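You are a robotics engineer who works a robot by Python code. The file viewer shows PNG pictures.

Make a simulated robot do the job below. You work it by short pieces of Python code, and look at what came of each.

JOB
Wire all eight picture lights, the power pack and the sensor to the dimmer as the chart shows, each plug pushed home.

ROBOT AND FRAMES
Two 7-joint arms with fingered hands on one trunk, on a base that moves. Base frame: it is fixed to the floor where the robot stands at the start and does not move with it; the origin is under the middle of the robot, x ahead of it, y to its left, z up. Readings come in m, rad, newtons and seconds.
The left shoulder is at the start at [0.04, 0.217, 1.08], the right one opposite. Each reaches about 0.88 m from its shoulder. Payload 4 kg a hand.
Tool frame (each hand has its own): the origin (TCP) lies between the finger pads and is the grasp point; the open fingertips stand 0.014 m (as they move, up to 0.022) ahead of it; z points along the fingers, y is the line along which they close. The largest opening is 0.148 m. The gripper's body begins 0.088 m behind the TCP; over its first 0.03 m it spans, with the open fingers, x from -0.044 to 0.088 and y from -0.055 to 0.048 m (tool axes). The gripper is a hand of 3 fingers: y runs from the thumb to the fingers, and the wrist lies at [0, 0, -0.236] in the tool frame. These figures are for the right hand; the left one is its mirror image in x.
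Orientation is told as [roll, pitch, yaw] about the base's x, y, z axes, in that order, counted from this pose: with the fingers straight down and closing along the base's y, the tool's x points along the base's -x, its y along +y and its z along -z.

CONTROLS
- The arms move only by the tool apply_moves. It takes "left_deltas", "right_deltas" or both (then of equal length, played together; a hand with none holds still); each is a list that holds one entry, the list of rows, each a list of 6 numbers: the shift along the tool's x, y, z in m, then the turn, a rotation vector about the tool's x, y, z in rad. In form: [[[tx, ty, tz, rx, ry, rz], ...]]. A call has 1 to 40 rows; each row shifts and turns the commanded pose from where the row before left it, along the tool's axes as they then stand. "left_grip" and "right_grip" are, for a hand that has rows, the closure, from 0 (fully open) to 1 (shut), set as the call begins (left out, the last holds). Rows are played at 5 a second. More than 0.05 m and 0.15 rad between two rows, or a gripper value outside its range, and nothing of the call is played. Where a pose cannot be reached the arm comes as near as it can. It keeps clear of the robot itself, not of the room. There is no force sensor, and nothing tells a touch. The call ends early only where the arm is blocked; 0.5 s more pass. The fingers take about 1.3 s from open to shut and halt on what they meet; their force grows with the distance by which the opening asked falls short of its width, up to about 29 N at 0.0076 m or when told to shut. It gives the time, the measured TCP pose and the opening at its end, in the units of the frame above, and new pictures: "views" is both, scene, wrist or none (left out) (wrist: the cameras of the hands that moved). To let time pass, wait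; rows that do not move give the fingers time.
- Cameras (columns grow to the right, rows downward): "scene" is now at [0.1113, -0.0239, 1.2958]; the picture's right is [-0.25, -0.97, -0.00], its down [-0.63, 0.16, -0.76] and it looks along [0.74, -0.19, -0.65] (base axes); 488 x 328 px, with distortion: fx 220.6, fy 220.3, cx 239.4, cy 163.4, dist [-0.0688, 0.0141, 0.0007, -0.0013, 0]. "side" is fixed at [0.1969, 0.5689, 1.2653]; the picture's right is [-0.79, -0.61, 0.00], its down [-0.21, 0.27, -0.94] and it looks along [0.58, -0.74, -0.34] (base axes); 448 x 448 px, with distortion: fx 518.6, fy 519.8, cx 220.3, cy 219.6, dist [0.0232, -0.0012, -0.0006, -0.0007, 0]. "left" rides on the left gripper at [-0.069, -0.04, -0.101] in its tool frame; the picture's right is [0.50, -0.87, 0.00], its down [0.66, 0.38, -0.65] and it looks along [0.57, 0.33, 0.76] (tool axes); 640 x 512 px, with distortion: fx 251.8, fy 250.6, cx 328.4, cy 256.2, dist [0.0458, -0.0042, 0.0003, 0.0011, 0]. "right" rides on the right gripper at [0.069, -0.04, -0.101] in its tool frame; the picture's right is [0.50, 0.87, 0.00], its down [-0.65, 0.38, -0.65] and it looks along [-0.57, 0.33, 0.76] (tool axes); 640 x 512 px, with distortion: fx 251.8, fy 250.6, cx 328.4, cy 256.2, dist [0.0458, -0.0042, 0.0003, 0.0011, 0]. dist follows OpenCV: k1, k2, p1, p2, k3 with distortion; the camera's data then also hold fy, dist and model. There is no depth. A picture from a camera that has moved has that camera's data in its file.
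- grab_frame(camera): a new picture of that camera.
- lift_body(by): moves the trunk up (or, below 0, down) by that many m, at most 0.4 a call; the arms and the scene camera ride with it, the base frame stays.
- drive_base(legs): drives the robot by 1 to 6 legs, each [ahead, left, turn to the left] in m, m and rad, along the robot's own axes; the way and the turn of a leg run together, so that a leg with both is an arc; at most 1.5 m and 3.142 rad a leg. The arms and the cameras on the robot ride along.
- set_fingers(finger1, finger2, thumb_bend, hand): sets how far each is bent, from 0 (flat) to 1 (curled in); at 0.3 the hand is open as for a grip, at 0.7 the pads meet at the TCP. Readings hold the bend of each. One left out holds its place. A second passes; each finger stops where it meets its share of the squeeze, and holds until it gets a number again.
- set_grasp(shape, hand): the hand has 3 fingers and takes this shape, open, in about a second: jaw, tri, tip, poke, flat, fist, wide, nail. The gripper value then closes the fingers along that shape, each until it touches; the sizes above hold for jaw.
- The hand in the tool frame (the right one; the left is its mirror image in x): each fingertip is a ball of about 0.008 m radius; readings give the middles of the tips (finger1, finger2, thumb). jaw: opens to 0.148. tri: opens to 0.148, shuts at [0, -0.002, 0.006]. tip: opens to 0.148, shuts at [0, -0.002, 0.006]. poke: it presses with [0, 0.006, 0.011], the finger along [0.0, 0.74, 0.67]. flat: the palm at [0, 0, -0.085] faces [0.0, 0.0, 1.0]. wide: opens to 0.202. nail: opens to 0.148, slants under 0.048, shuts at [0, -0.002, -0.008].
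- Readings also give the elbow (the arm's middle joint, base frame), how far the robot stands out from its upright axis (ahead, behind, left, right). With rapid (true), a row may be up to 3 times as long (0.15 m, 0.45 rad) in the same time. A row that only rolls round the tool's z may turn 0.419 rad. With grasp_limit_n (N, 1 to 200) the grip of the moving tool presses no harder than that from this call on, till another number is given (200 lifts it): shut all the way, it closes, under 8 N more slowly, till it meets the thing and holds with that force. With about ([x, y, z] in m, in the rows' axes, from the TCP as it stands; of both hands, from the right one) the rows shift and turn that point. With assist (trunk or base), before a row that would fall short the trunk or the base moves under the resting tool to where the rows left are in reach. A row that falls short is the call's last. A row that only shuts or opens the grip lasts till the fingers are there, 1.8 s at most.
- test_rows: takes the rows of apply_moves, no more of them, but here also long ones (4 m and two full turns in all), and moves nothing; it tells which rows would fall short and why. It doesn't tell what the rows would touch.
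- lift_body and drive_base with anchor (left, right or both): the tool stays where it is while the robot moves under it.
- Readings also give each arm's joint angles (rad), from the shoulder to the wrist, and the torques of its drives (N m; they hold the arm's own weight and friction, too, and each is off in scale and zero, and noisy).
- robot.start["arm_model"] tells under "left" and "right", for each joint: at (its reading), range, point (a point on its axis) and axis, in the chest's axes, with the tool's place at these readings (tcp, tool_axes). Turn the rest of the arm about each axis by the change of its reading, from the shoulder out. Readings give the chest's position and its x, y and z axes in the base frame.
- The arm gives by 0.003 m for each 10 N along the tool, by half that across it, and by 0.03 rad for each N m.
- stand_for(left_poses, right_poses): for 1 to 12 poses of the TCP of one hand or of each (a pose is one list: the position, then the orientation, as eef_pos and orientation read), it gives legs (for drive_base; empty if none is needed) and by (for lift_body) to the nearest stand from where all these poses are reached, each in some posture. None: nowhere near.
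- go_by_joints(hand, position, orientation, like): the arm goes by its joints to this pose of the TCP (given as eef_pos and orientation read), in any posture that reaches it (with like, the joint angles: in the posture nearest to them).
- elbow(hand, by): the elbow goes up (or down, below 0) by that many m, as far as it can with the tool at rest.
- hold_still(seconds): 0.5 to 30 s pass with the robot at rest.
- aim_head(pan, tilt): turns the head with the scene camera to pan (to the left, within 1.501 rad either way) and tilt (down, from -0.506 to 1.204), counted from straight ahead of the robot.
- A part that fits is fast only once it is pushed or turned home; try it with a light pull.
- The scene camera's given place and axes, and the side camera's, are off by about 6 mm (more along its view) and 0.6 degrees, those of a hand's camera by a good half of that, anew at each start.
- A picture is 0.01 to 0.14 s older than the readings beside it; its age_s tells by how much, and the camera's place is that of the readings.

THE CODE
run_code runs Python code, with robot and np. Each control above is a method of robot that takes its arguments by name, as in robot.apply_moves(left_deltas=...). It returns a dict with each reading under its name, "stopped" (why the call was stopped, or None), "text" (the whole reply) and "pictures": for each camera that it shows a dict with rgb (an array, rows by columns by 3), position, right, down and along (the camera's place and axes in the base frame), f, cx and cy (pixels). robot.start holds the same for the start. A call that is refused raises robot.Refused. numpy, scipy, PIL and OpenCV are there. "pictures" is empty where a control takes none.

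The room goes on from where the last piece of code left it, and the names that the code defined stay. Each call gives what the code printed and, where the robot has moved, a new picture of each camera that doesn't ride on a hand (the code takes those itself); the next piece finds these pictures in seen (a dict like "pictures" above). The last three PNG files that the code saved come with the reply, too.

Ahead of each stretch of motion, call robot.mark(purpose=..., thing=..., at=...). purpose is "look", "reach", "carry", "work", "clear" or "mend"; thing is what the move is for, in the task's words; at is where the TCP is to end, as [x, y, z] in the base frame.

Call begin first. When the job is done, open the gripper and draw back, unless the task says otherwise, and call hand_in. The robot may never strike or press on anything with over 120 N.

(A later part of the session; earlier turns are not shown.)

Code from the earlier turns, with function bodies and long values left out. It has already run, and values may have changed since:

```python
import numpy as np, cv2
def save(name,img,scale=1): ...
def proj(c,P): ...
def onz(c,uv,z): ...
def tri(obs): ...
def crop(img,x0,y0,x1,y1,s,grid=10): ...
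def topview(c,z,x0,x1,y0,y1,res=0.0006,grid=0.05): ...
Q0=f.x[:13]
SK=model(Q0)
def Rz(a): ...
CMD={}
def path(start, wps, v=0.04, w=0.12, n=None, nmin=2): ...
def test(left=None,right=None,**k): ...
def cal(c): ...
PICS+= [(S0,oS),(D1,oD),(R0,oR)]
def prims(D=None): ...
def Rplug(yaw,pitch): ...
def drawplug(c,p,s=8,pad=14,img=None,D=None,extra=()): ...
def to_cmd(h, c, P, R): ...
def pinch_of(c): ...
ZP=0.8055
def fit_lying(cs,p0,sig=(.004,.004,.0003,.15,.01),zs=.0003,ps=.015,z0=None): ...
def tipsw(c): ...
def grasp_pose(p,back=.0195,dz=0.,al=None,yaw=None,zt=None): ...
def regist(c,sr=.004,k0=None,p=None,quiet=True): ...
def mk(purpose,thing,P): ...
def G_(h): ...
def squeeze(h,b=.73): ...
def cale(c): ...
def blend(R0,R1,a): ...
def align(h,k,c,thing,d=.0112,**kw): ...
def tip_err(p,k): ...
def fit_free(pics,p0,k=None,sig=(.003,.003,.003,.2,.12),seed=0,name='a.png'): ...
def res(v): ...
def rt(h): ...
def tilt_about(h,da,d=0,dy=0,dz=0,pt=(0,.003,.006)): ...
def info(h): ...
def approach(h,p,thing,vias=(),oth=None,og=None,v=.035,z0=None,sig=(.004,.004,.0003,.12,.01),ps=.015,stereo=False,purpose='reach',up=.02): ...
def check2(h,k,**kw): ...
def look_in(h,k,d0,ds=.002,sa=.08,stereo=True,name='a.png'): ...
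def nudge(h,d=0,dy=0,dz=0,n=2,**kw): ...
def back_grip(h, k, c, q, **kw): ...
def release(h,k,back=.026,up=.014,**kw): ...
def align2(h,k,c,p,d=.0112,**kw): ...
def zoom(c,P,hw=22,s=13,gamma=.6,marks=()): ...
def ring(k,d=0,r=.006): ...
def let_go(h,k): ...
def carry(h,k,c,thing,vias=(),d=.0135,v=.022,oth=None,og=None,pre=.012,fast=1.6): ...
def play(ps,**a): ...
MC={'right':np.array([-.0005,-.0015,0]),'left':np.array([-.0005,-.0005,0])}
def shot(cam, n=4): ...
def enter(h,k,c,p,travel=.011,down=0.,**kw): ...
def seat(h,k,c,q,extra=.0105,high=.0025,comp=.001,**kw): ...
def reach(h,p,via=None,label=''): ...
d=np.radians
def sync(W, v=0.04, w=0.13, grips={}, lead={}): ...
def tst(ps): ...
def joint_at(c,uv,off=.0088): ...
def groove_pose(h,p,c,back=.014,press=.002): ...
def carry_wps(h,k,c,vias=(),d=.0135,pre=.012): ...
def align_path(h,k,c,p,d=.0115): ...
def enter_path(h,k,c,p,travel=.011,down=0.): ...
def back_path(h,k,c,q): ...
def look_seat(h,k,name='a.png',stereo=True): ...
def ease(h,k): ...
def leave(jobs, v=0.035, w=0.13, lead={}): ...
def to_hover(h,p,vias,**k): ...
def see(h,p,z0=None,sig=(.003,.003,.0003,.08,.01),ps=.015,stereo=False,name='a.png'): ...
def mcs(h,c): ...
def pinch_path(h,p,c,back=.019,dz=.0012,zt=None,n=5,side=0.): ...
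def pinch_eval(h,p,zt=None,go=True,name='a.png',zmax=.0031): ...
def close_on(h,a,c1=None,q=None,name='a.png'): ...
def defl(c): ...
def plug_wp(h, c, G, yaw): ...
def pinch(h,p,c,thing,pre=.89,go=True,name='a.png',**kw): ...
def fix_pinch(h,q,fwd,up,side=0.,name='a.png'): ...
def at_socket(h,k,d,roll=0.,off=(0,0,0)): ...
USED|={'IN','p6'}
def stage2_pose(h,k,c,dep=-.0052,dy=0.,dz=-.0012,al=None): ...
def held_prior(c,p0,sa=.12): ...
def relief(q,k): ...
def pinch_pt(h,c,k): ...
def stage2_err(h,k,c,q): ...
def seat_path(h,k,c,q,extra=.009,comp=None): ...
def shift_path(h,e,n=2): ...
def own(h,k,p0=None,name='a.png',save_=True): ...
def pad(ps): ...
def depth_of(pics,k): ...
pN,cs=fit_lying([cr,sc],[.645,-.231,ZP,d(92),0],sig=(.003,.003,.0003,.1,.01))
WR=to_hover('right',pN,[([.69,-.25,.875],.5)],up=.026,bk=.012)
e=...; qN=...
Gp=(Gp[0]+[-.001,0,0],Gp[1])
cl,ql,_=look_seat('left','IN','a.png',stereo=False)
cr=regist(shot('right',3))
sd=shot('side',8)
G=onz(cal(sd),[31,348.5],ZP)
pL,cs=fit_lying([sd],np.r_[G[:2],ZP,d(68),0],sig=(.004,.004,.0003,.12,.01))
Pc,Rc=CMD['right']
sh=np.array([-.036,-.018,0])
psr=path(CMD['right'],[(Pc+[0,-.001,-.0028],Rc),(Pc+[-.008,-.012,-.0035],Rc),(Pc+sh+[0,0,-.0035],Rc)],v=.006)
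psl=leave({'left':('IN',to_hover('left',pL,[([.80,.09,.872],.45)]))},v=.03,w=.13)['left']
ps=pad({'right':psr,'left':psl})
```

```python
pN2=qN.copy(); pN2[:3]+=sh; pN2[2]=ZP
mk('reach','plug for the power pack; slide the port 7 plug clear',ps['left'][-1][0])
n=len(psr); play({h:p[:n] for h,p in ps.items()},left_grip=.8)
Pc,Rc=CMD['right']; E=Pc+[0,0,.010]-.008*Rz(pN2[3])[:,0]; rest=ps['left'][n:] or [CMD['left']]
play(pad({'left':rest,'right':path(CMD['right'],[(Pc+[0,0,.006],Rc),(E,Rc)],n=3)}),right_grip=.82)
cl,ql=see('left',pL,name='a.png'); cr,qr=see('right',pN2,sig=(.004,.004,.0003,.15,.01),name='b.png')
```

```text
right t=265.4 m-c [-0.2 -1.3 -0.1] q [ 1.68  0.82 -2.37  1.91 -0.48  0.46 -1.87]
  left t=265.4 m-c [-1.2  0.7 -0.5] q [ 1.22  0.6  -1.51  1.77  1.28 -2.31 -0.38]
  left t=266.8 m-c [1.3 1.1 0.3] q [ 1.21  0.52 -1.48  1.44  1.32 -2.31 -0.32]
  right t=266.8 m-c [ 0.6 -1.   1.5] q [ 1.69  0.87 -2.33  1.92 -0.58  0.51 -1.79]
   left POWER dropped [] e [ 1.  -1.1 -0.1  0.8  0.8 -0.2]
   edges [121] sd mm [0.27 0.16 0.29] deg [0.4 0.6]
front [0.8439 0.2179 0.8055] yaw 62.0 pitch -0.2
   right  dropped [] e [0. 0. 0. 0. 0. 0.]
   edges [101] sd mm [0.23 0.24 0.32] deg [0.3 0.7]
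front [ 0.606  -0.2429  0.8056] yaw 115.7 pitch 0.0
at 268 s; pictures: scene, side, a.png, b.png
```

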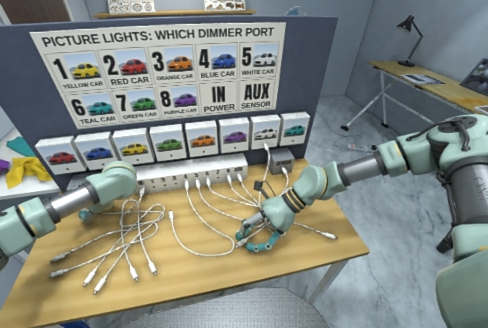

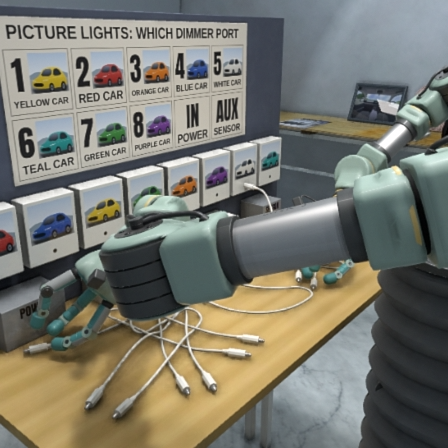

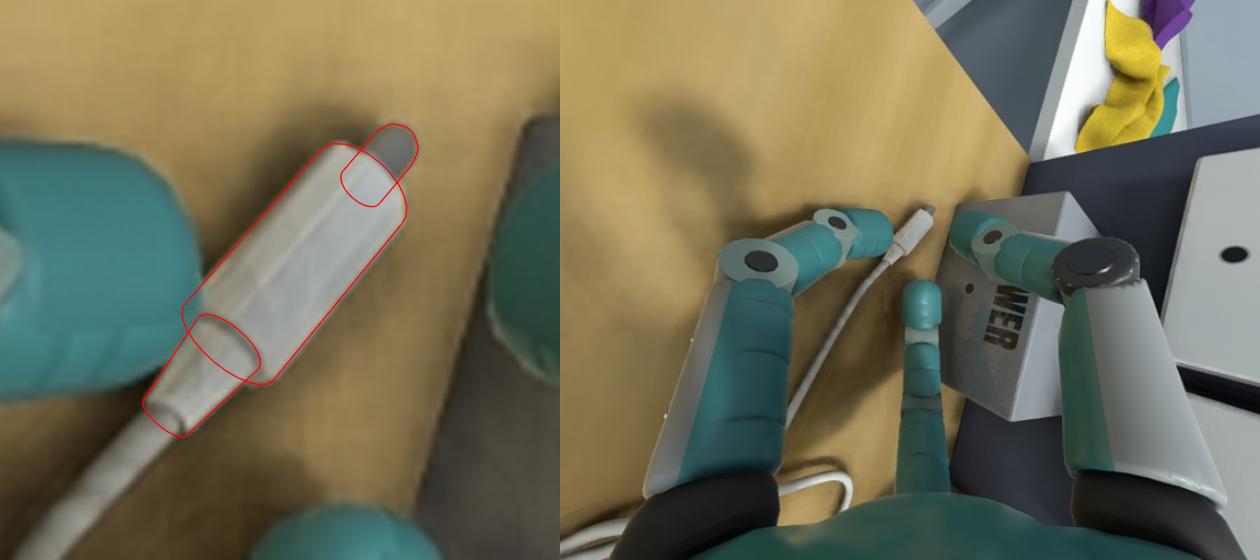

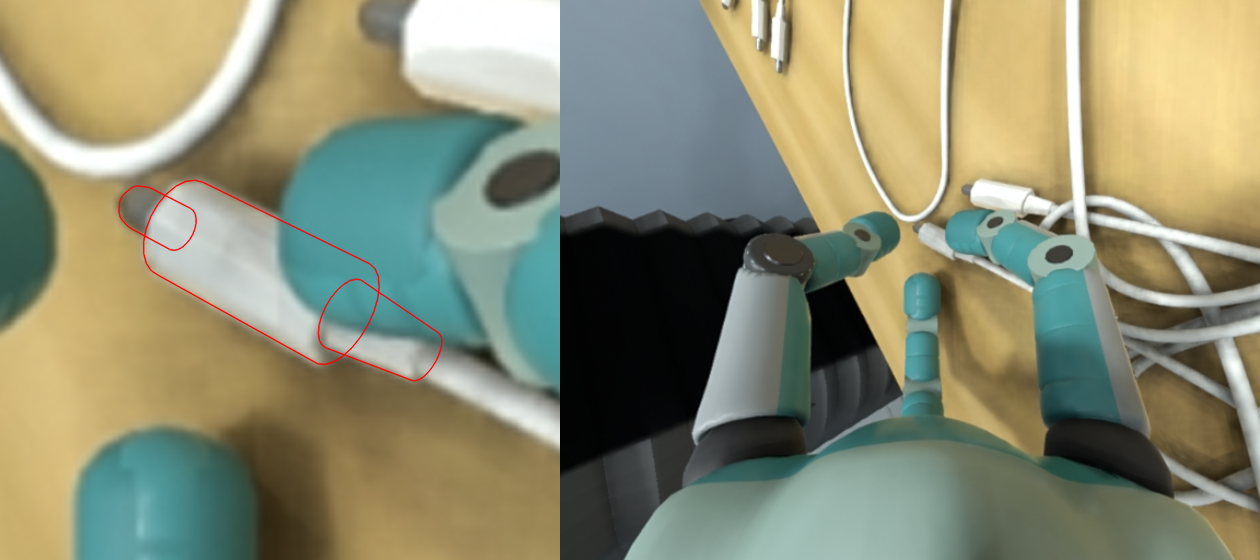

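```python
F0=onz(cale(cr),[(972-560)*640/700,190*512/560],ZP)
pF,cs2=fit_lying([cr],np.r_[F0[:2],ZP,d(112),0],sig=(.003,.003,.0003,.1,.01))
def footprint(c,p,half=.07,yaw=None,name='a.png'):
    yaw=p[3] if yaw is None else yaw; X=Rz(yaw)[:,0]; Y=Rz(yaw)[:,1]; G=p[:3]-.0195*Rz(p[3])[:,0]; C=G-.015*X; res=.00025
    im=topview(cale(c),ZP,C[0]-half,C[0]+half,C[1]-half,C[1]+half,res=res,grid=.02).copy()
    for s in(1,-1):
        for b,l,r in((0,.0142,.008),(.009,.021,.009),(.018,.028,.009)):
            Q=G-b*X+s*l*Y; cv2.circle(im,(int((C[1]+half-Q[1])/res),int((C[0]+half-Q[0])/res)),int(r/res),(255,0,0),1,cv2.LINE_AA)
    if name: save(name,im)
    return im
footprint(cr,qr)
test(right=[grasp_pose(qr)],w=.08)
```

```text
edges [167] sd mm [0.1  0.16 0.27] deg [0.1 0.6]
front [ 0.6441 -0.2518  0.8056] yaw 120.7 pitch -0.1
7 rows: every row is in reach
right fingertips at the last pose, as now bent (base frame): [[0.633, -0.257, 0.802], [0.598, -0.273, 0.802], [0.606, -0.247, 0.826]]
at 268 s; pictures: scene, side, a.png
```

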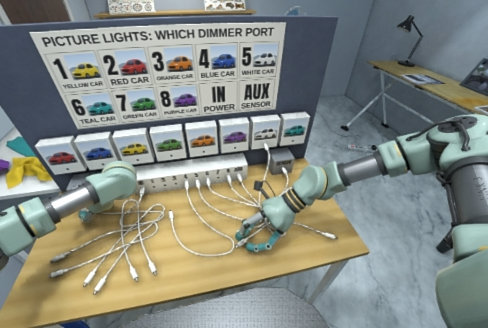

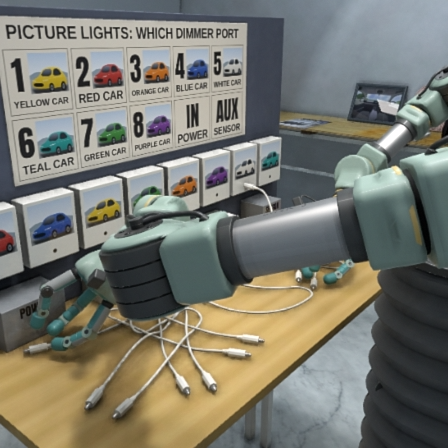

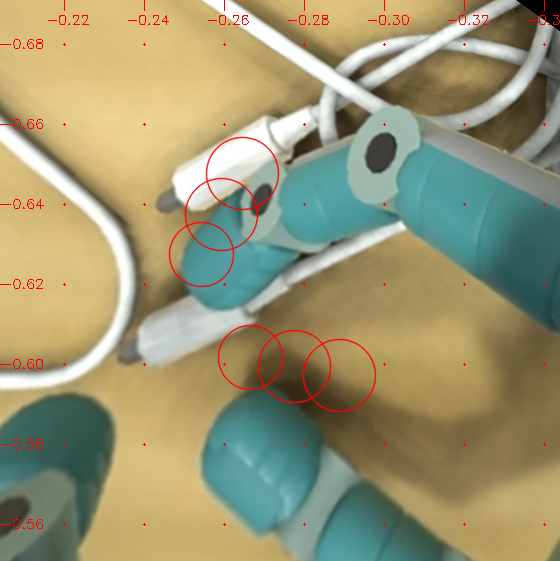

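```python
def footprint(c,p,half=.06,yaw=None,name='a.png',x=.0142,off=(0,0),others=()):
    yaw=p[3] if yaw is None else yaw; X=Rz(yaw)[:,0]; Y=Rz(yaw)[:,1]; G=p[:3]-.0195*Rz(p[3])[:,0]; C=G-.01*X; res=.00022; G=G+Rz(p[3])@[off[0],off[1],0]
    im=topview(cale(c),ZP,C[0]-half,C[0]+half,C[1]-half,C[1]+half,res=res,grid=.02).copy(); px=lambda Q:(int((C[1]+half-Q[1])/res),int((C[0]+half-Q[0])/res))
    for s in(1,-1):
        for b,l,r in((0,0,.008),(.009,.007,.009),(.018,.014,.009)):
            cv2.circle(im,px(G-(b+(x-.0142)*.37)*X+s*(l+x)*Y),int(r/res),(255,0,0),1,cv2.LINE_AA)
    for o in(p,)+tuple(others):
        for q in prims(): cv2.polylines(im,[cv2.convexHull(np.array([px(w) for w in o[:3]+q@Rplug(o[3],0).T],np.int32))],True,(0,0,255),1)
    if name: save(name,im)
    return im
save('a.png',np.hstack([footprint(cr,qr,yaw=d(y),x=x,off=o,others=[pF],name=None) for y,x,o in((82,.018,(0,.001)),(88,.0185,(0,.003)))]))
```

```text
at 268 s; pictures: a.png
```

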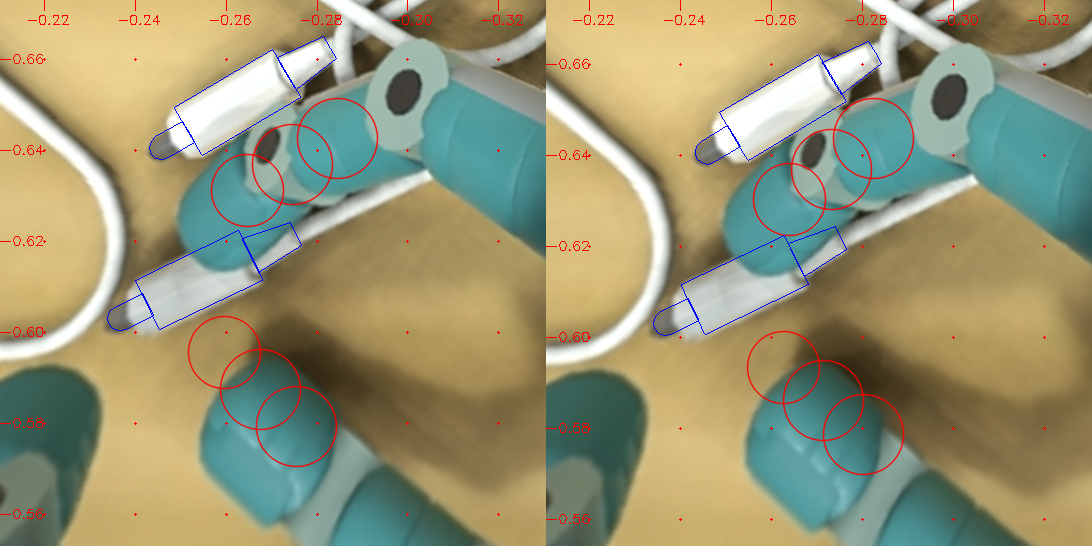

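```python
psl=pinch_path('left',ql,cl,back=.0192,dz=.0012)
def cmd_of(h,c,P,R): 
    Pc,Rc=to_cmd(h,c,P,R); mc=mcs(h,c); return Pc+np.r_[.5*(mc[:2]-MC[h][:2]),mc[2]-.0003],Rc
Pa,Ra=grasp_pose(qr,.0185,.0038,yaw=d(84)); A=cmd_of('right',cr,Pa+.0012*Rz(qr[3])[:,1],Ra)
B=cmd_of('right',cr,*grasp_pose(qr,.019,.0014,yaw=qr[3]-d(2)))
psr=path(CMD['right'],[(A[0]+[0,0,.010],A[1]),A],n=5)
mk('reach','plugs for the power pack and port 7',B[0]); play({'left':psl,'right':psr},left_grip=.89,right_grip=.83,grasp_limit_n=200)
play({'right':path(CMD['right'],[B],n=7)},right_grip=.87)
cl,ql=pinch_eval('left',ql,name='a.png')
cr,qr=pinch_eval('right',qr,name='b.png',go=False); save('c.png',cr['rgb'],1.3)
```

```text
settled m-c [ 1.4  0.4 -3.2]
  left t=269.2 m-c [-2.2  1.4  2.4] q [ 1.19  0.54 -1.49  1.4   1.22 -2.18 -0.42]
  right t=269.2 m-c [ 0.2 -3.6 -0. ] q [ 1.69  0.87 -2.4   2.03 -0.52  0.21 -1.6 ]
  right t=271.2 m-c [ 0.6 -2.2  1.6] q [ 1.6   0.74 -2.22  1.67 -0.71  0.94 -2.08]
   left POWER dropped [] e [ 0.6 -0.7 -0.   0.5  0.5 -0.2]
   edges [120] sd mm [0.28 0.15 0.28] deg [0.5 0.7]
front [0.8417 0.2189 0.8055] yaw 62.0 pitch 0.0
  settled m-c [-0.9  0.6  1.4]
  left before squeeze: behind 20.6 side -0.2 tips above axis 2.0 defl -0.1 yaw err -0.2
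   tips [[-12.4, 4.1, 6.0], [11.2, 3.1, 7.4], [0.1, -16.7, 5.6]]
   left POWER dropped [] e [-0.1 -0.7  0.1  0.5 -0.1 -0.1]
   edges [100] sd mm [0.38 0.18 0.41] deg [0.5 0.8]
front [0.8432 0.2222 0.805 ] yaw 62.1 pitch -0.3 | ahead 21.3 side -0.8 up -2.7 | alpha 50.2 yaw-in-hand -0.1
  after squeeze: defl 3.6
   right  dropped [] e [0. 0. 0. 0. 0. 0.]
   edges [124] sd mm [0.26 0.17 0.29] deg [0.5 0.7]
front [ 0.6061 -0.2418  0.8058] yaw 111.4 pitch 0.5
  settled m-c [-2.1 -4.5  3.2]
  right before squeeze: behind 22.6 side -0.8 tips above axis 4.0 defl -0.1 yaw err 1.9
  NOT squeezed
at 272 s; pictures: scene, side, a.png, b.png, c.png
```

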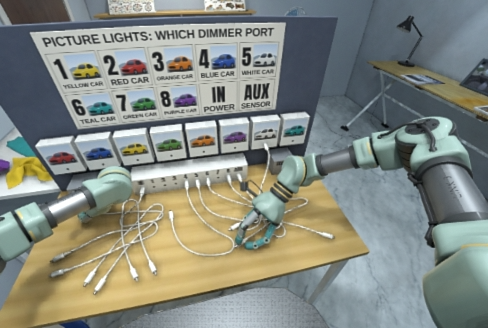

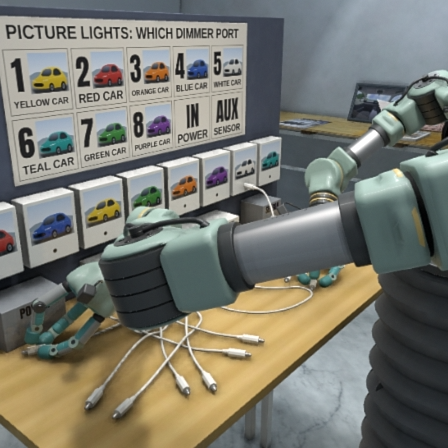

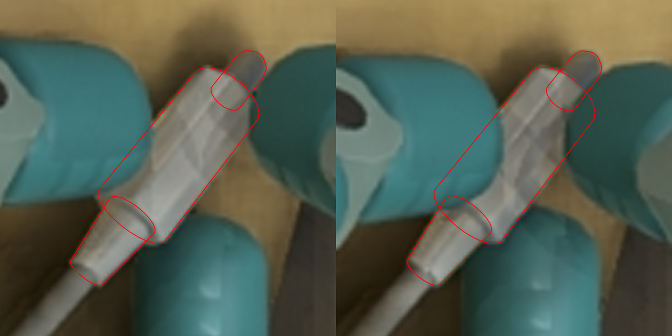

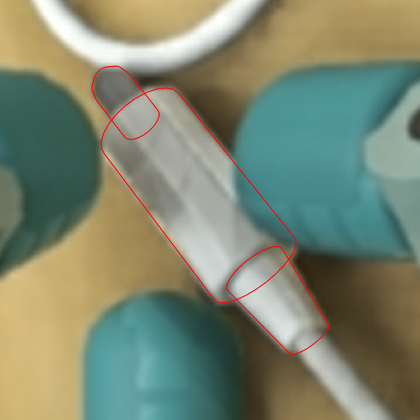

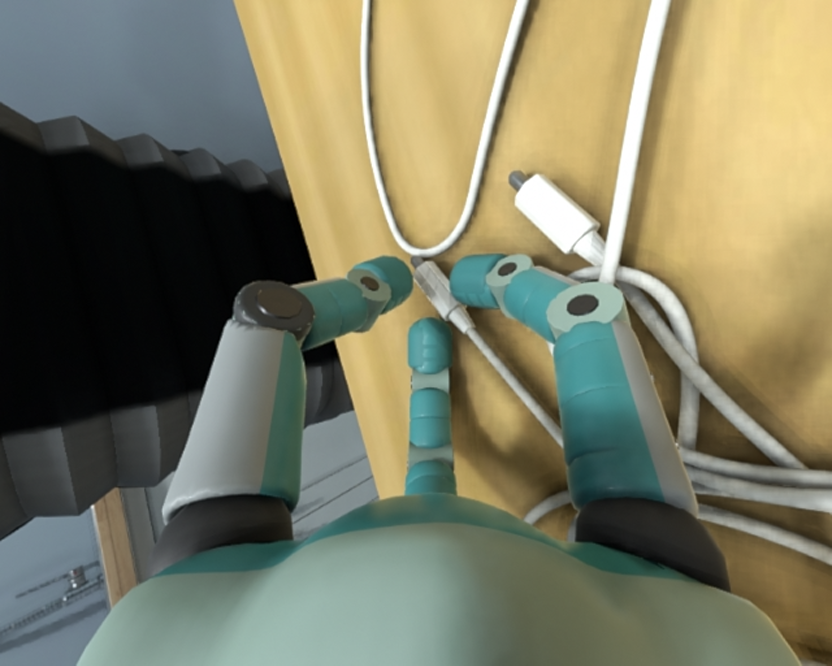

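```python
def fix_pinch(h,q,fwd,up,side=0.,name='a.png',**kw):
    Pc,Rc=CMD[h]; play({h:path(CMD[h],[(Pc+Rz(q[3])@[fwd,side,up],Rc)],n=2)},**kw); return pinch_eval(h,q,name=name)
cr,qr=fix_pinch('right',qr,.0022,-.001,-.0005,right_grip=.89)
```

```text
right t=273.3 m-c [ 1.2 -3.5  2.3] q [ 1.6   0.74 -2.22  1.67 -0.71  0.93 -2.08]
   right  dropped [] e [0. 0. 0. 0. 0. 0.]
   edges [99] sd mm [0.26 0.16 0.29] deg [0.4 0.7]
front [ 0.6069 -0.2399  0.8055] yaw 114.4 pitch -0.0
  settled m-c [-0.2 -3.7  1.2]
  right before squeeze: behind 21.7 side -0.8 tips above axis 1.3 defl 0.1 yaw err -1.0
  NOT squeezed
at 274 s; pictures: scene, side, a.png
```

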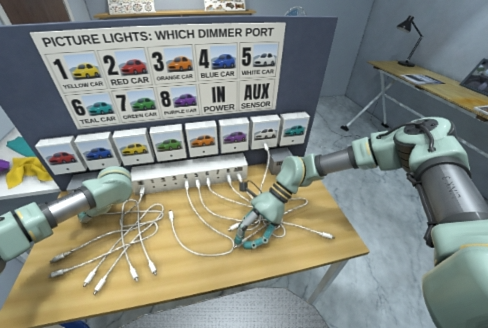

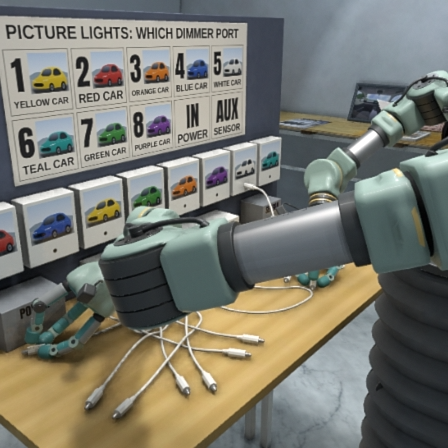

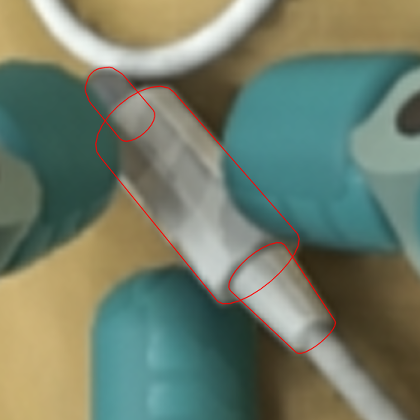

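```python
cr,qr=fix_pinch('right',qr,.0028,.0003,-.001)
```

```text
right t=274.6 m-c [ 2.4 -5.3  3. ] q [ 1.6   0.73 -2.22  1.67 -0.71  0.93 -2.07]
   right  dropped [] e [0. 0. 0. 0. 0. 0.]
   edges [103] sd mm [0.26 0.16 0.29] deg [0.4 0.7]
front [ 0.6068 -0.2395  0.8054] yaw 113.0 pitch -0.1
  settled m-c [-0.2 -5.3  2. ]
  right before squeeze: behind 20.9 side -0.1 tips above axis 2.5 defl -1.0 yaw err 0.3
   tips [[11.2, 2.6, 6.4], [-11.7, 3.2, 6.2], [-0.2, -16.3, 5.8]]
   right  dropped [] e [0. 0. 0. 0. 0. 0.]
   edges [80] sd mm [0.47 0.28 0.54] deg [0.6 1.1]
front [ 0.605  -0.2332  0.8052] yaw 114.4 pitch 0.5 | ahead 22.1 side 0.4 up -2.8 | alpha 49.2 yaw-in-hand -1.2
  after squeeze: defl 4.3
at 276 s; pictures: scene, side, a.png
```

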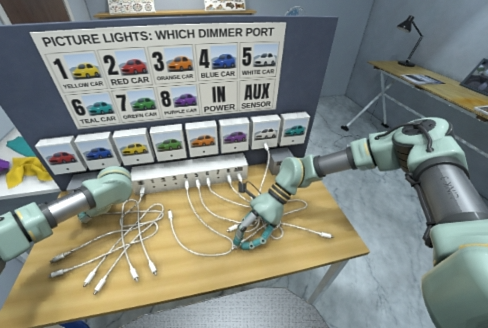

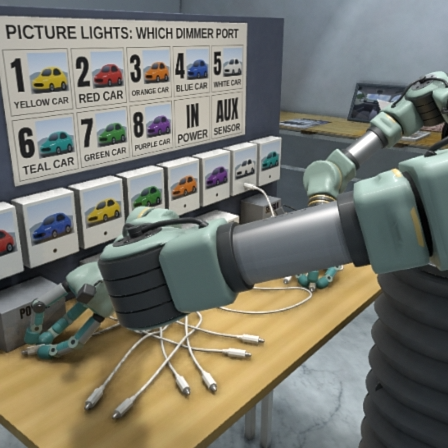

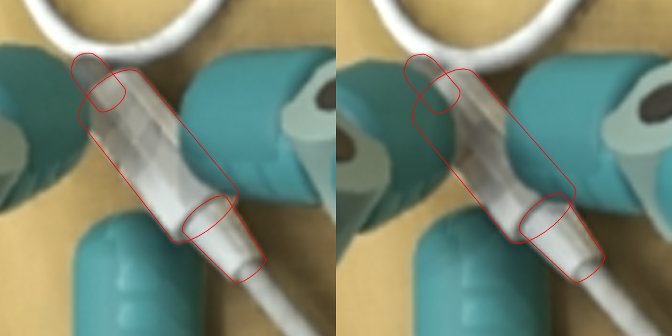

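```python
RES={'left':d(1.5),'right':d(1)}
WL=[plug_wp('left',cl,G,d(y)) for G,y in(([.829,.213,.822],65),([.808,.262,.832],82),([.788,.232,.838],45),([.803,.192,.835],8))]+carry_wps('left','POWER',cl,pre=.01)
WR=[plug_wp('right',cr,G,d(y)) for G,y in(([.614,-.245,.825],112),([.66,-.17,.84],88),([.735,-.135,.845],68),([.803,-.142,.85],50),([.80,-.215,.847],12))]+carry_wps('right','p7',cr,pre=.012)
ps=sync({'left':WL,'right':WR},v=.022,w=.09)
if tst(ps):
    mk('carry','plugs to the power pack and port 7',WR[-1][0]); play(ps)
    cr,pr_=own('right','p7',name='a.png'); cl,pl=own('left','POWER',name='b.png')
    save('c.png',np.hstack([cl['rgb'],cr['rgb']]))
```

```text
25 rows: every row is in reach
left fingertips at the last pose, as now bent (base frame): [[0.833, 0.195, 0.833], [0.834, 0.172, 0.833], [0.846, 0.183, 0.849]]
right fingertips at the last pose, as now bent (base frame): [[0.823, -0.246, 0.832], [0.823, -0.223, 0.832], [0.835, -0.235, 0.847]]
  left t=281.8 m-c [-0.6 -0.6  0.4] q [ 1.23  1.   -1.61  1.82  0.69 -1.   -1.57]
  right t=281.8 m-c [-0.7 -2.4  0. ] q [ 1.59  0.35 -2.15  1.83  0.87 -1.42 -0.74]
   right p7,red,blue,yellow,green,orange dropped [] e [ 0.4 -0.3 -0.4  0.3 -1.  -0.1]
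   edges [85] sd mm [0.41 0.32 0.52] deg [0.6 0.9]
   ahead 22.3 side -0.0 up -2.5 | alpha 51.9 yaw-in-hand -2.0 defl 2.4
   front vs p7: depth -14.6 side 0.4 up -3.3 | tip side 0.7 up -3.7 | yaw 2.0 pitch -2.2
   left blue,yellow,POWER dropped ['green'] e [-0.2  1.2  0.4 -2.   1.  -1.5]
   edges [105] sd mm [0.32 0.26 0.4 ] deg [0.6 0.9]
   ahead 21.7 side -1.0 up -3.3 | alpha 49.0 yaw-in-hand -1.8 defl 3.4
   front vs POWER: depth -14.4 side -2.3 up -0.4 | tip side -1.8 up -0.3 | yaw 3.0 pitch 0.9
at 282 s; pictures: scene, side, a.png, b.png, c.png
```

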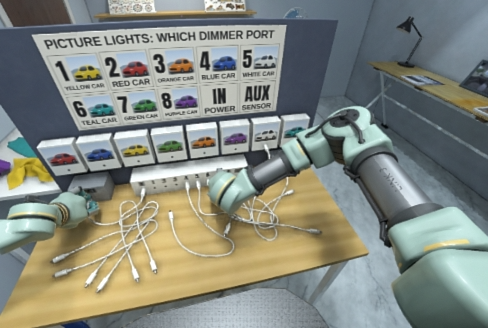

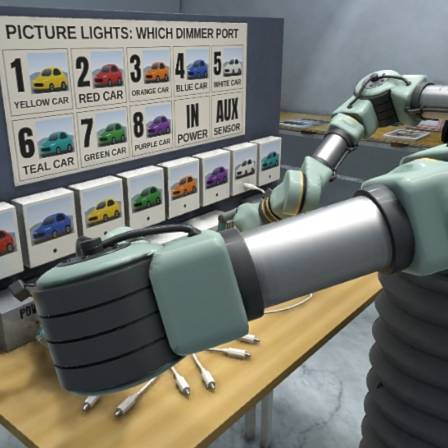

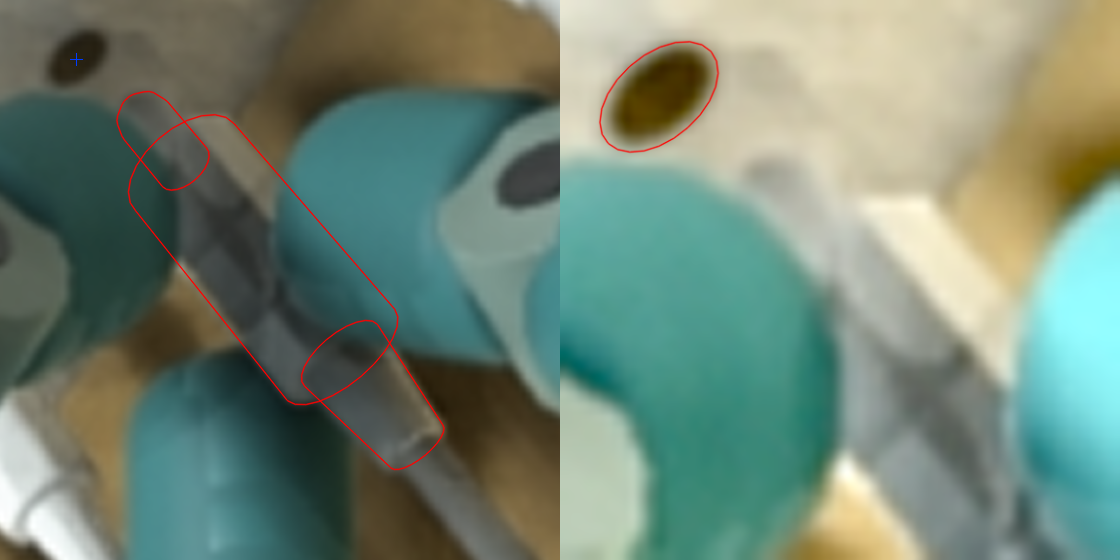

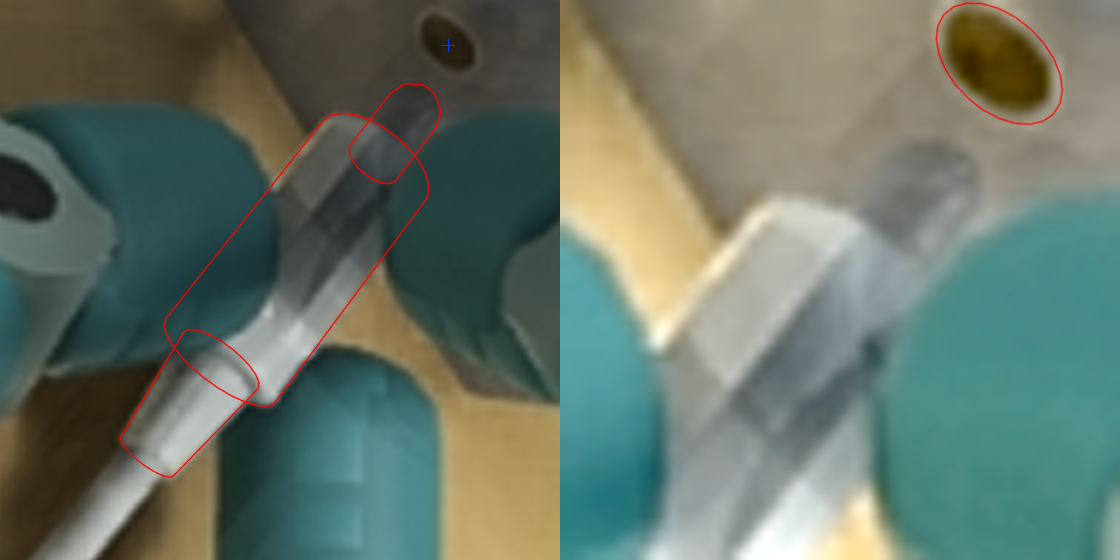

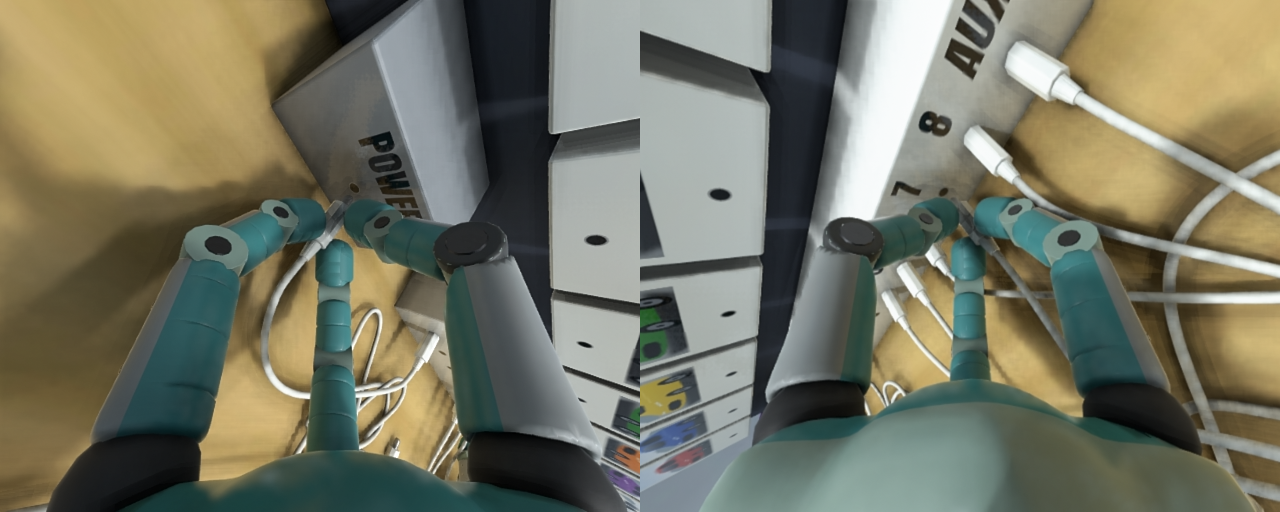

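```python
print(Q0,len(PICS),[ (c['cam'],'POWER' in o) for c,o in PICS])
ob=[(cale(c),o['POWER']) for c,o in PICS if 'POWER' in o]
u=cl['obs']['POWER']; print(cl['obs'])
for extra in ([],[(cal(cl),u)]):
    P,r=tri(ob+extra*3); print(np.round((P-SK['POWER'])*1e3,2),r)
print(proj(cal(cl),SK['POWER'])-u,[ (k,proj(cal(cl),SK[k])-v) for k,v in cl['obs'].items()])
```

```text
[ 0.8613 -0.1445  0.8292 -0.0254  0.036   0.105   0.0359 -0.0001  0.0921 -0.0001  0.3298 -0.     -0.3302] 17 [('scene', True), ('side', True), ('right', True), ('scene', False), ('right', False), ('left', False), ('right', False), ('left', False), ('right', False), ('right', False), ('left', False), ('left', False), ('scene', True), ('right', False), ('left', False), ('right', False), ('left', False)]
{'blue': array([595.5013, 239.8733]), 'yellow': array([584.2894, 344.2435]), 'POWER': array([354.0711, 187.9697])}
[-0.09  0.07  0.06] [array([ 0., -0.]), array([-0. ,  0.1]), array([-0. ,  0.2]), array([0. , 0.1])]
[ 1.    0.58 -0.42] [array([-0.1, -0. ]), array([-0.7,  0.3]), array([-0.1,  0.2]), array([0., 0.]), array([-0.3,  0.8]), array([-0.3,  0.8]), array([-0.3,  0.8])]
[-0.232   2.7461] [('blue', array([-0.8205,  2.5351])), ('yellow', array([0.0629, 1.74  ])), ('POWER', array([-0.232 ,  2.7461]))]
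at 282 s; pictures: none, as the robot has not moved
```

```python
ps={'left':align_path('left','POWER',cl,pl,.012),'right':align_path('right','p7',cr,pr_,.012)}
mk('work','line the plugs up with the power pack and port 7',ps['right'][-1][0]); play(ps)
cr,pr_=own('right','p7',name='a.png'); cl,pl=own('left','POWER',name='b.png')
```

```text
left t=282.7 m-c [-1.   0.2  1. ] q [ 1.25  1.01 -1.63  1.8   0.72 -0.95 -1.64]
  right t=282.7 m-c [ 0.4 -1.9 -1.3] q [ 1.58  0.34 -2.15  1.83  0.85 -1.47 -0.7 ]
   right p7,red,blue,yellow,green,orange dropped [] e [ 0.4  0.4  0.4  0.3 -1.4 -1.3]
   edges [76] sd mm [0.4  0.37 0.62] deg [0.9 1.5]
   ahead 22.3 side 0.1 up -2.6 | alpha 53.6 yaw-in-hand -2.3 defl 2.1
   front vs p7: depth -11.7 side -0.3 up -1.8 | tip side 0.0 up -2.0 | yaw 1.6 pitch -1.7
   left blue,yellow,green,POWER dropped [] e [ 0.4 -1.1  0.4 -0.8  0.3  0.1]
   edges [92] sd mm [0.32 0.33 0.53] deg [0.9 1.4]
   ahead 21.6 side -1.0 up -3.4 | alpha 48.9 yaw-in-hand -1.9 defl 3.4
   front vs POWER: depth -12.3 side -0.9 up 0.2 | tip side -0.6 up 0.3 | yaw 1.5 pitch 0.2
at 283 s; pictures: scene, side, a.png, b.png
```

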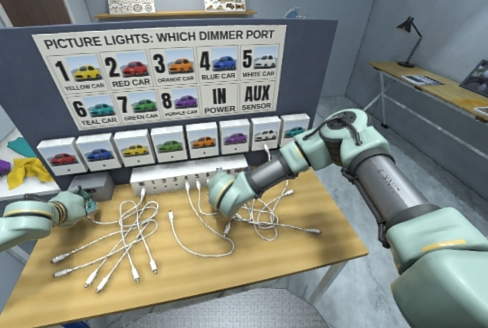

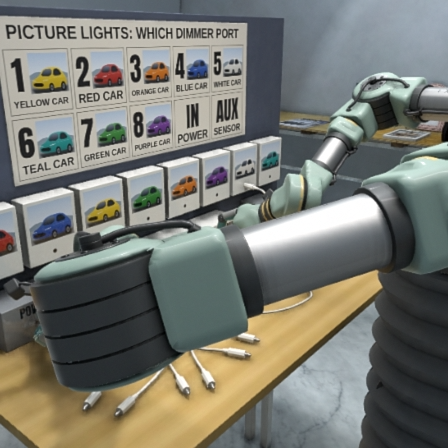

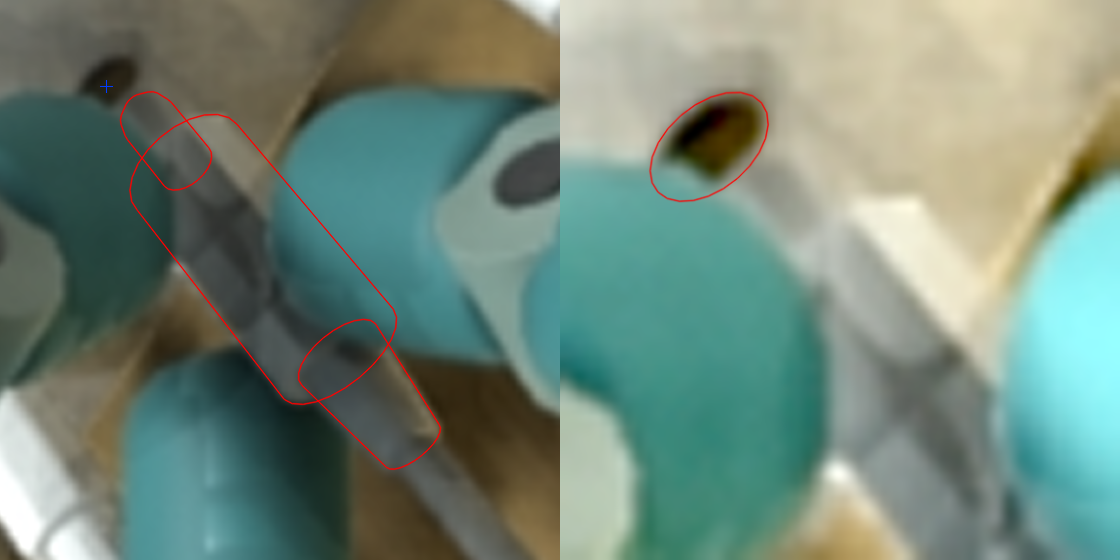

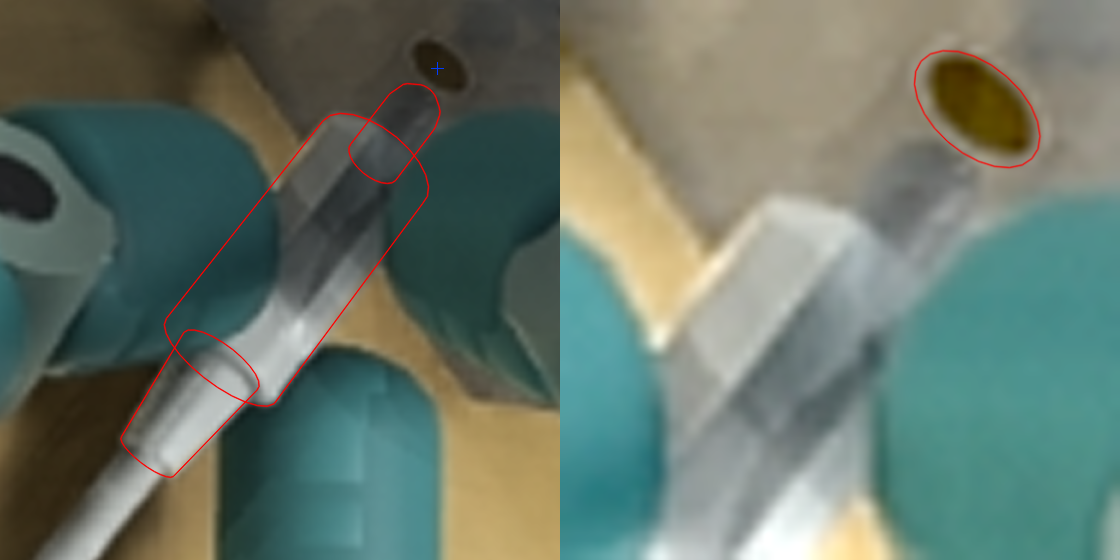

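```python
ps={'left':enter_path('left','POWER',cl,pl,travel=.0095,down=.0016),'right':enter_path('right','p7',cr,pr_,travel=.0098,down=.0003)}
mk('work','start the plugs into the power pack and port 7',ps['right'][-1][0]); play(ps); USED|={'POWER','p7'}
cr,qr,_=look_in('right','p7',-.0056,name='a.png',stereo=False); cl,ql,_=look_in('left','POWER',-.0056,name='b.png',stereo=False)
```

```text
left t=284.6 m-c [-3.7  1.5 -0.3] q [ 1.26  0.98 -1.64  1.74  0.76 -0.92 -1.69]
  right t=284.6 m-c [-3.8 -0.8 -0.3] q [ 1.56  0.33 -2.14  1.79  0.83 -1.47 -0.69]
   right p3,red,blue,yellow,green,orange dropped [] e [ 0.1 -0.8 -0.4  0.8 -2.   0.3]
   edges [76] sd mm [0.63 0.33 0.43] deg [1.9 3.1]
   front vs p7: depth -6.0 side -0.3 up -0.6 | tip side -0.5 up -0.3 | yaw -1.4 pitch 1.7
  defl 0.0 ahead 20.5 side 0.4 up -3.1 | alpha 51.5 yaw-in-hand -0.0 F 5.6 thumb gap 6.5
   left p1,blue,yellow dropped ['green'] e [0.8 1.  0.3 0.4 0.5 0.6]
   edges [75] sd mm [0.35 0.26 0.37] deg [1.5 2.5]
   front vs POWER: depth -6.8 side 0.5 up -1.3 | tip side 0.2 up -0.1 | yaw -2.1 pitch 6.9
  defl 0.5 ahead 18.2 side -2.3 up -3.1 | alpha 41.5 yaw-in-hand 1.9 F 4.7 thumb gap 3.3
at 285 s; pictures: scene, side, a.png, b.png
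```

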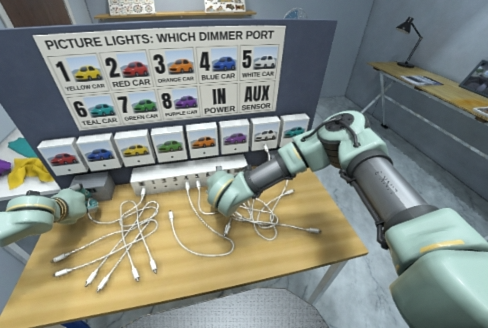

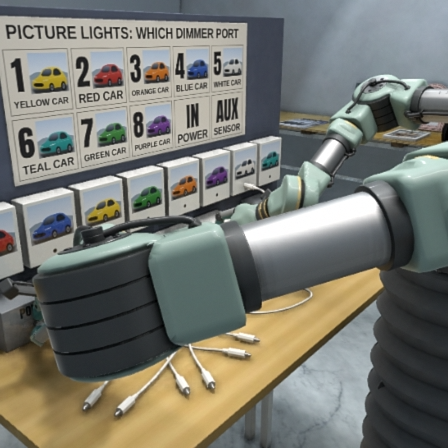

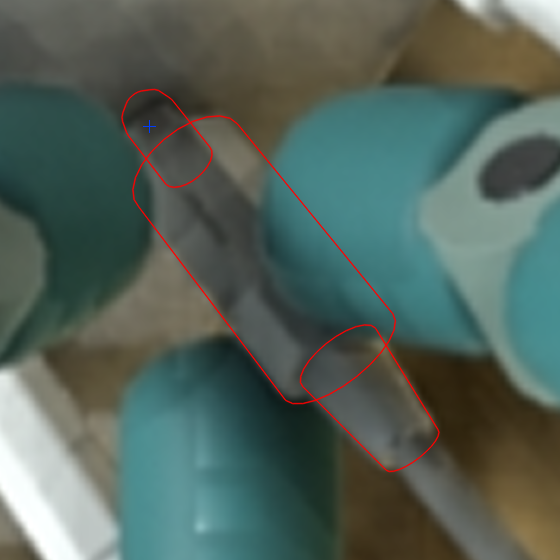

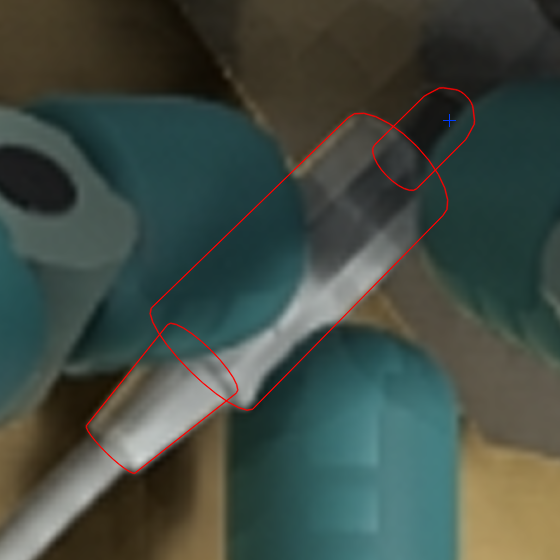

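```python
play({'left':shift_path('left',[.0028,-.0005,.0015]),'right':shift_path('right',[.0018,0,0])})
cr,qr,_=look_in('right','p7',-.0056,name='a.png',stereo=False); cl,ql,_=look_in('left','POWER',-.0056,name='b.png',stereo=False)
```

```text
left t=285.7 m-c [-2.9  0.8  0.6] q [ 1.27  0.98 -1.64  1.73  0.78 -0.91 -1.7 ]
  right t=285.7 m-c [-5.2 -0.7 -1. ] q [ 1.56  0.34 -2.14  1.79  0.83 -1.46 -0.69]
   right p3,red,blue,yellow,green,orange dropped [] e [-0.  -0.4 -0.5  1.1  0.7 -1. ]
   edges [77] sd mm [0.63 0.33 0.42] deg [1.8 3.1]
   front vs p7: depth -5.6 side -0.7 up -0.8 | tip side -0.8 up -0.5 | yaw -0.6 pitch 1.6
  defl -0.7 ahead 20.5 side 0.5 up -2.4 | alpha 51.6 yaw-in-hand -0.8 F 7.0 thumb gap 5.4
   left blue,yellow dropped [] e [-0.1  0.6  0.9 -0.  -0.  -0.7]
   edges [57] sd mm [0.34 0.28 0.39] deg [1.4 2.4]
   front vs POWER: depth -7.1 side 0.7 up -1.6 | tip side 0.5 up -0.3 | yaw -1.0 pitch 7.8
  defl 0.1 ahead 14.4 side -2.5 up -5.1 | alpha 40.6 yaw-in-hand 0.8 F 4.1 thumb gap -0.7
at 286 s; pictures: scene, side, a.png, b.png
```

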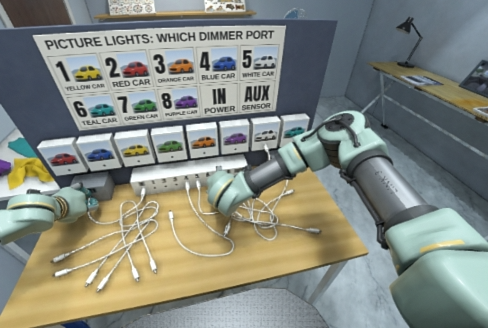

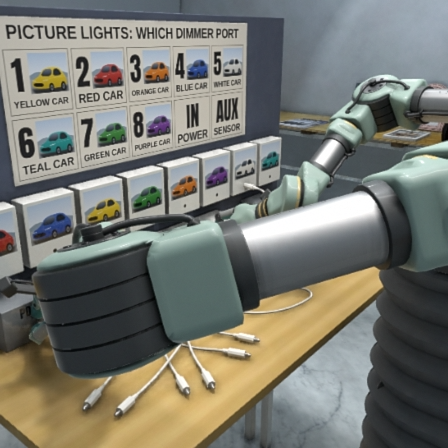

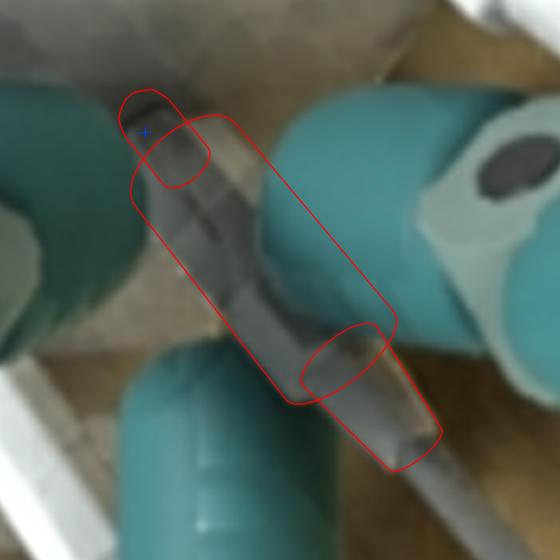

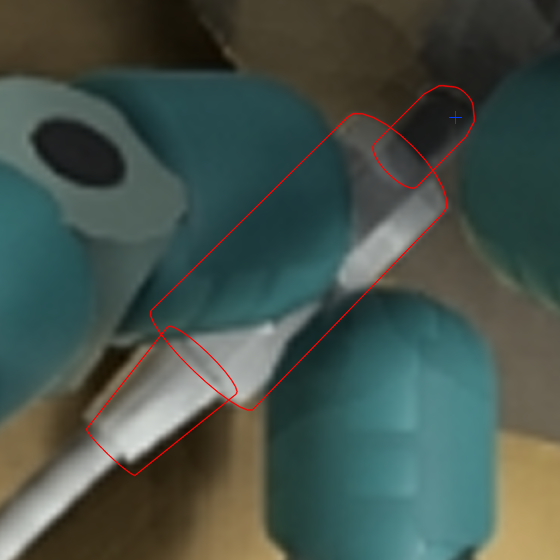

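```python
cl=regist(shot('left',12)); k='POWER'
save('a.png',np.hstack([zoom(cl,SK[k],12,24,gamma=.5),zoom(cl,SK[k],12,24,gamma=.5,marks=[ring(k,0,.003),ring(k,-.0055,.00275),ring(k,-.007,.00275)])]))
print(rt('left'), np.round(1e3*(tipsw(cl)-SK[k])@Rz(Q0[3]),1))
sd=shot('side',8); sc=shot('scene',8); u=proj(cal(sc),SK[k]).astype(int); save('b.png',crop(sc['rgb'],u[0]-25,u[1]-15,u[0]+25,u[1]+25,12,10))
```

```text
left blue,yellow dropped [] e [-0.1  0.6  0.9 -0.  -0.  -0.6]
r [11.3 11.3] t [-0.4  0.6] z [6.  5.3] [[-22.    8.3   0.9]
 [-22.  -11.3   2.1]
 [ -7.3  -1.3  18.2]]
at 286 s; pictures: a.png, b.png
```

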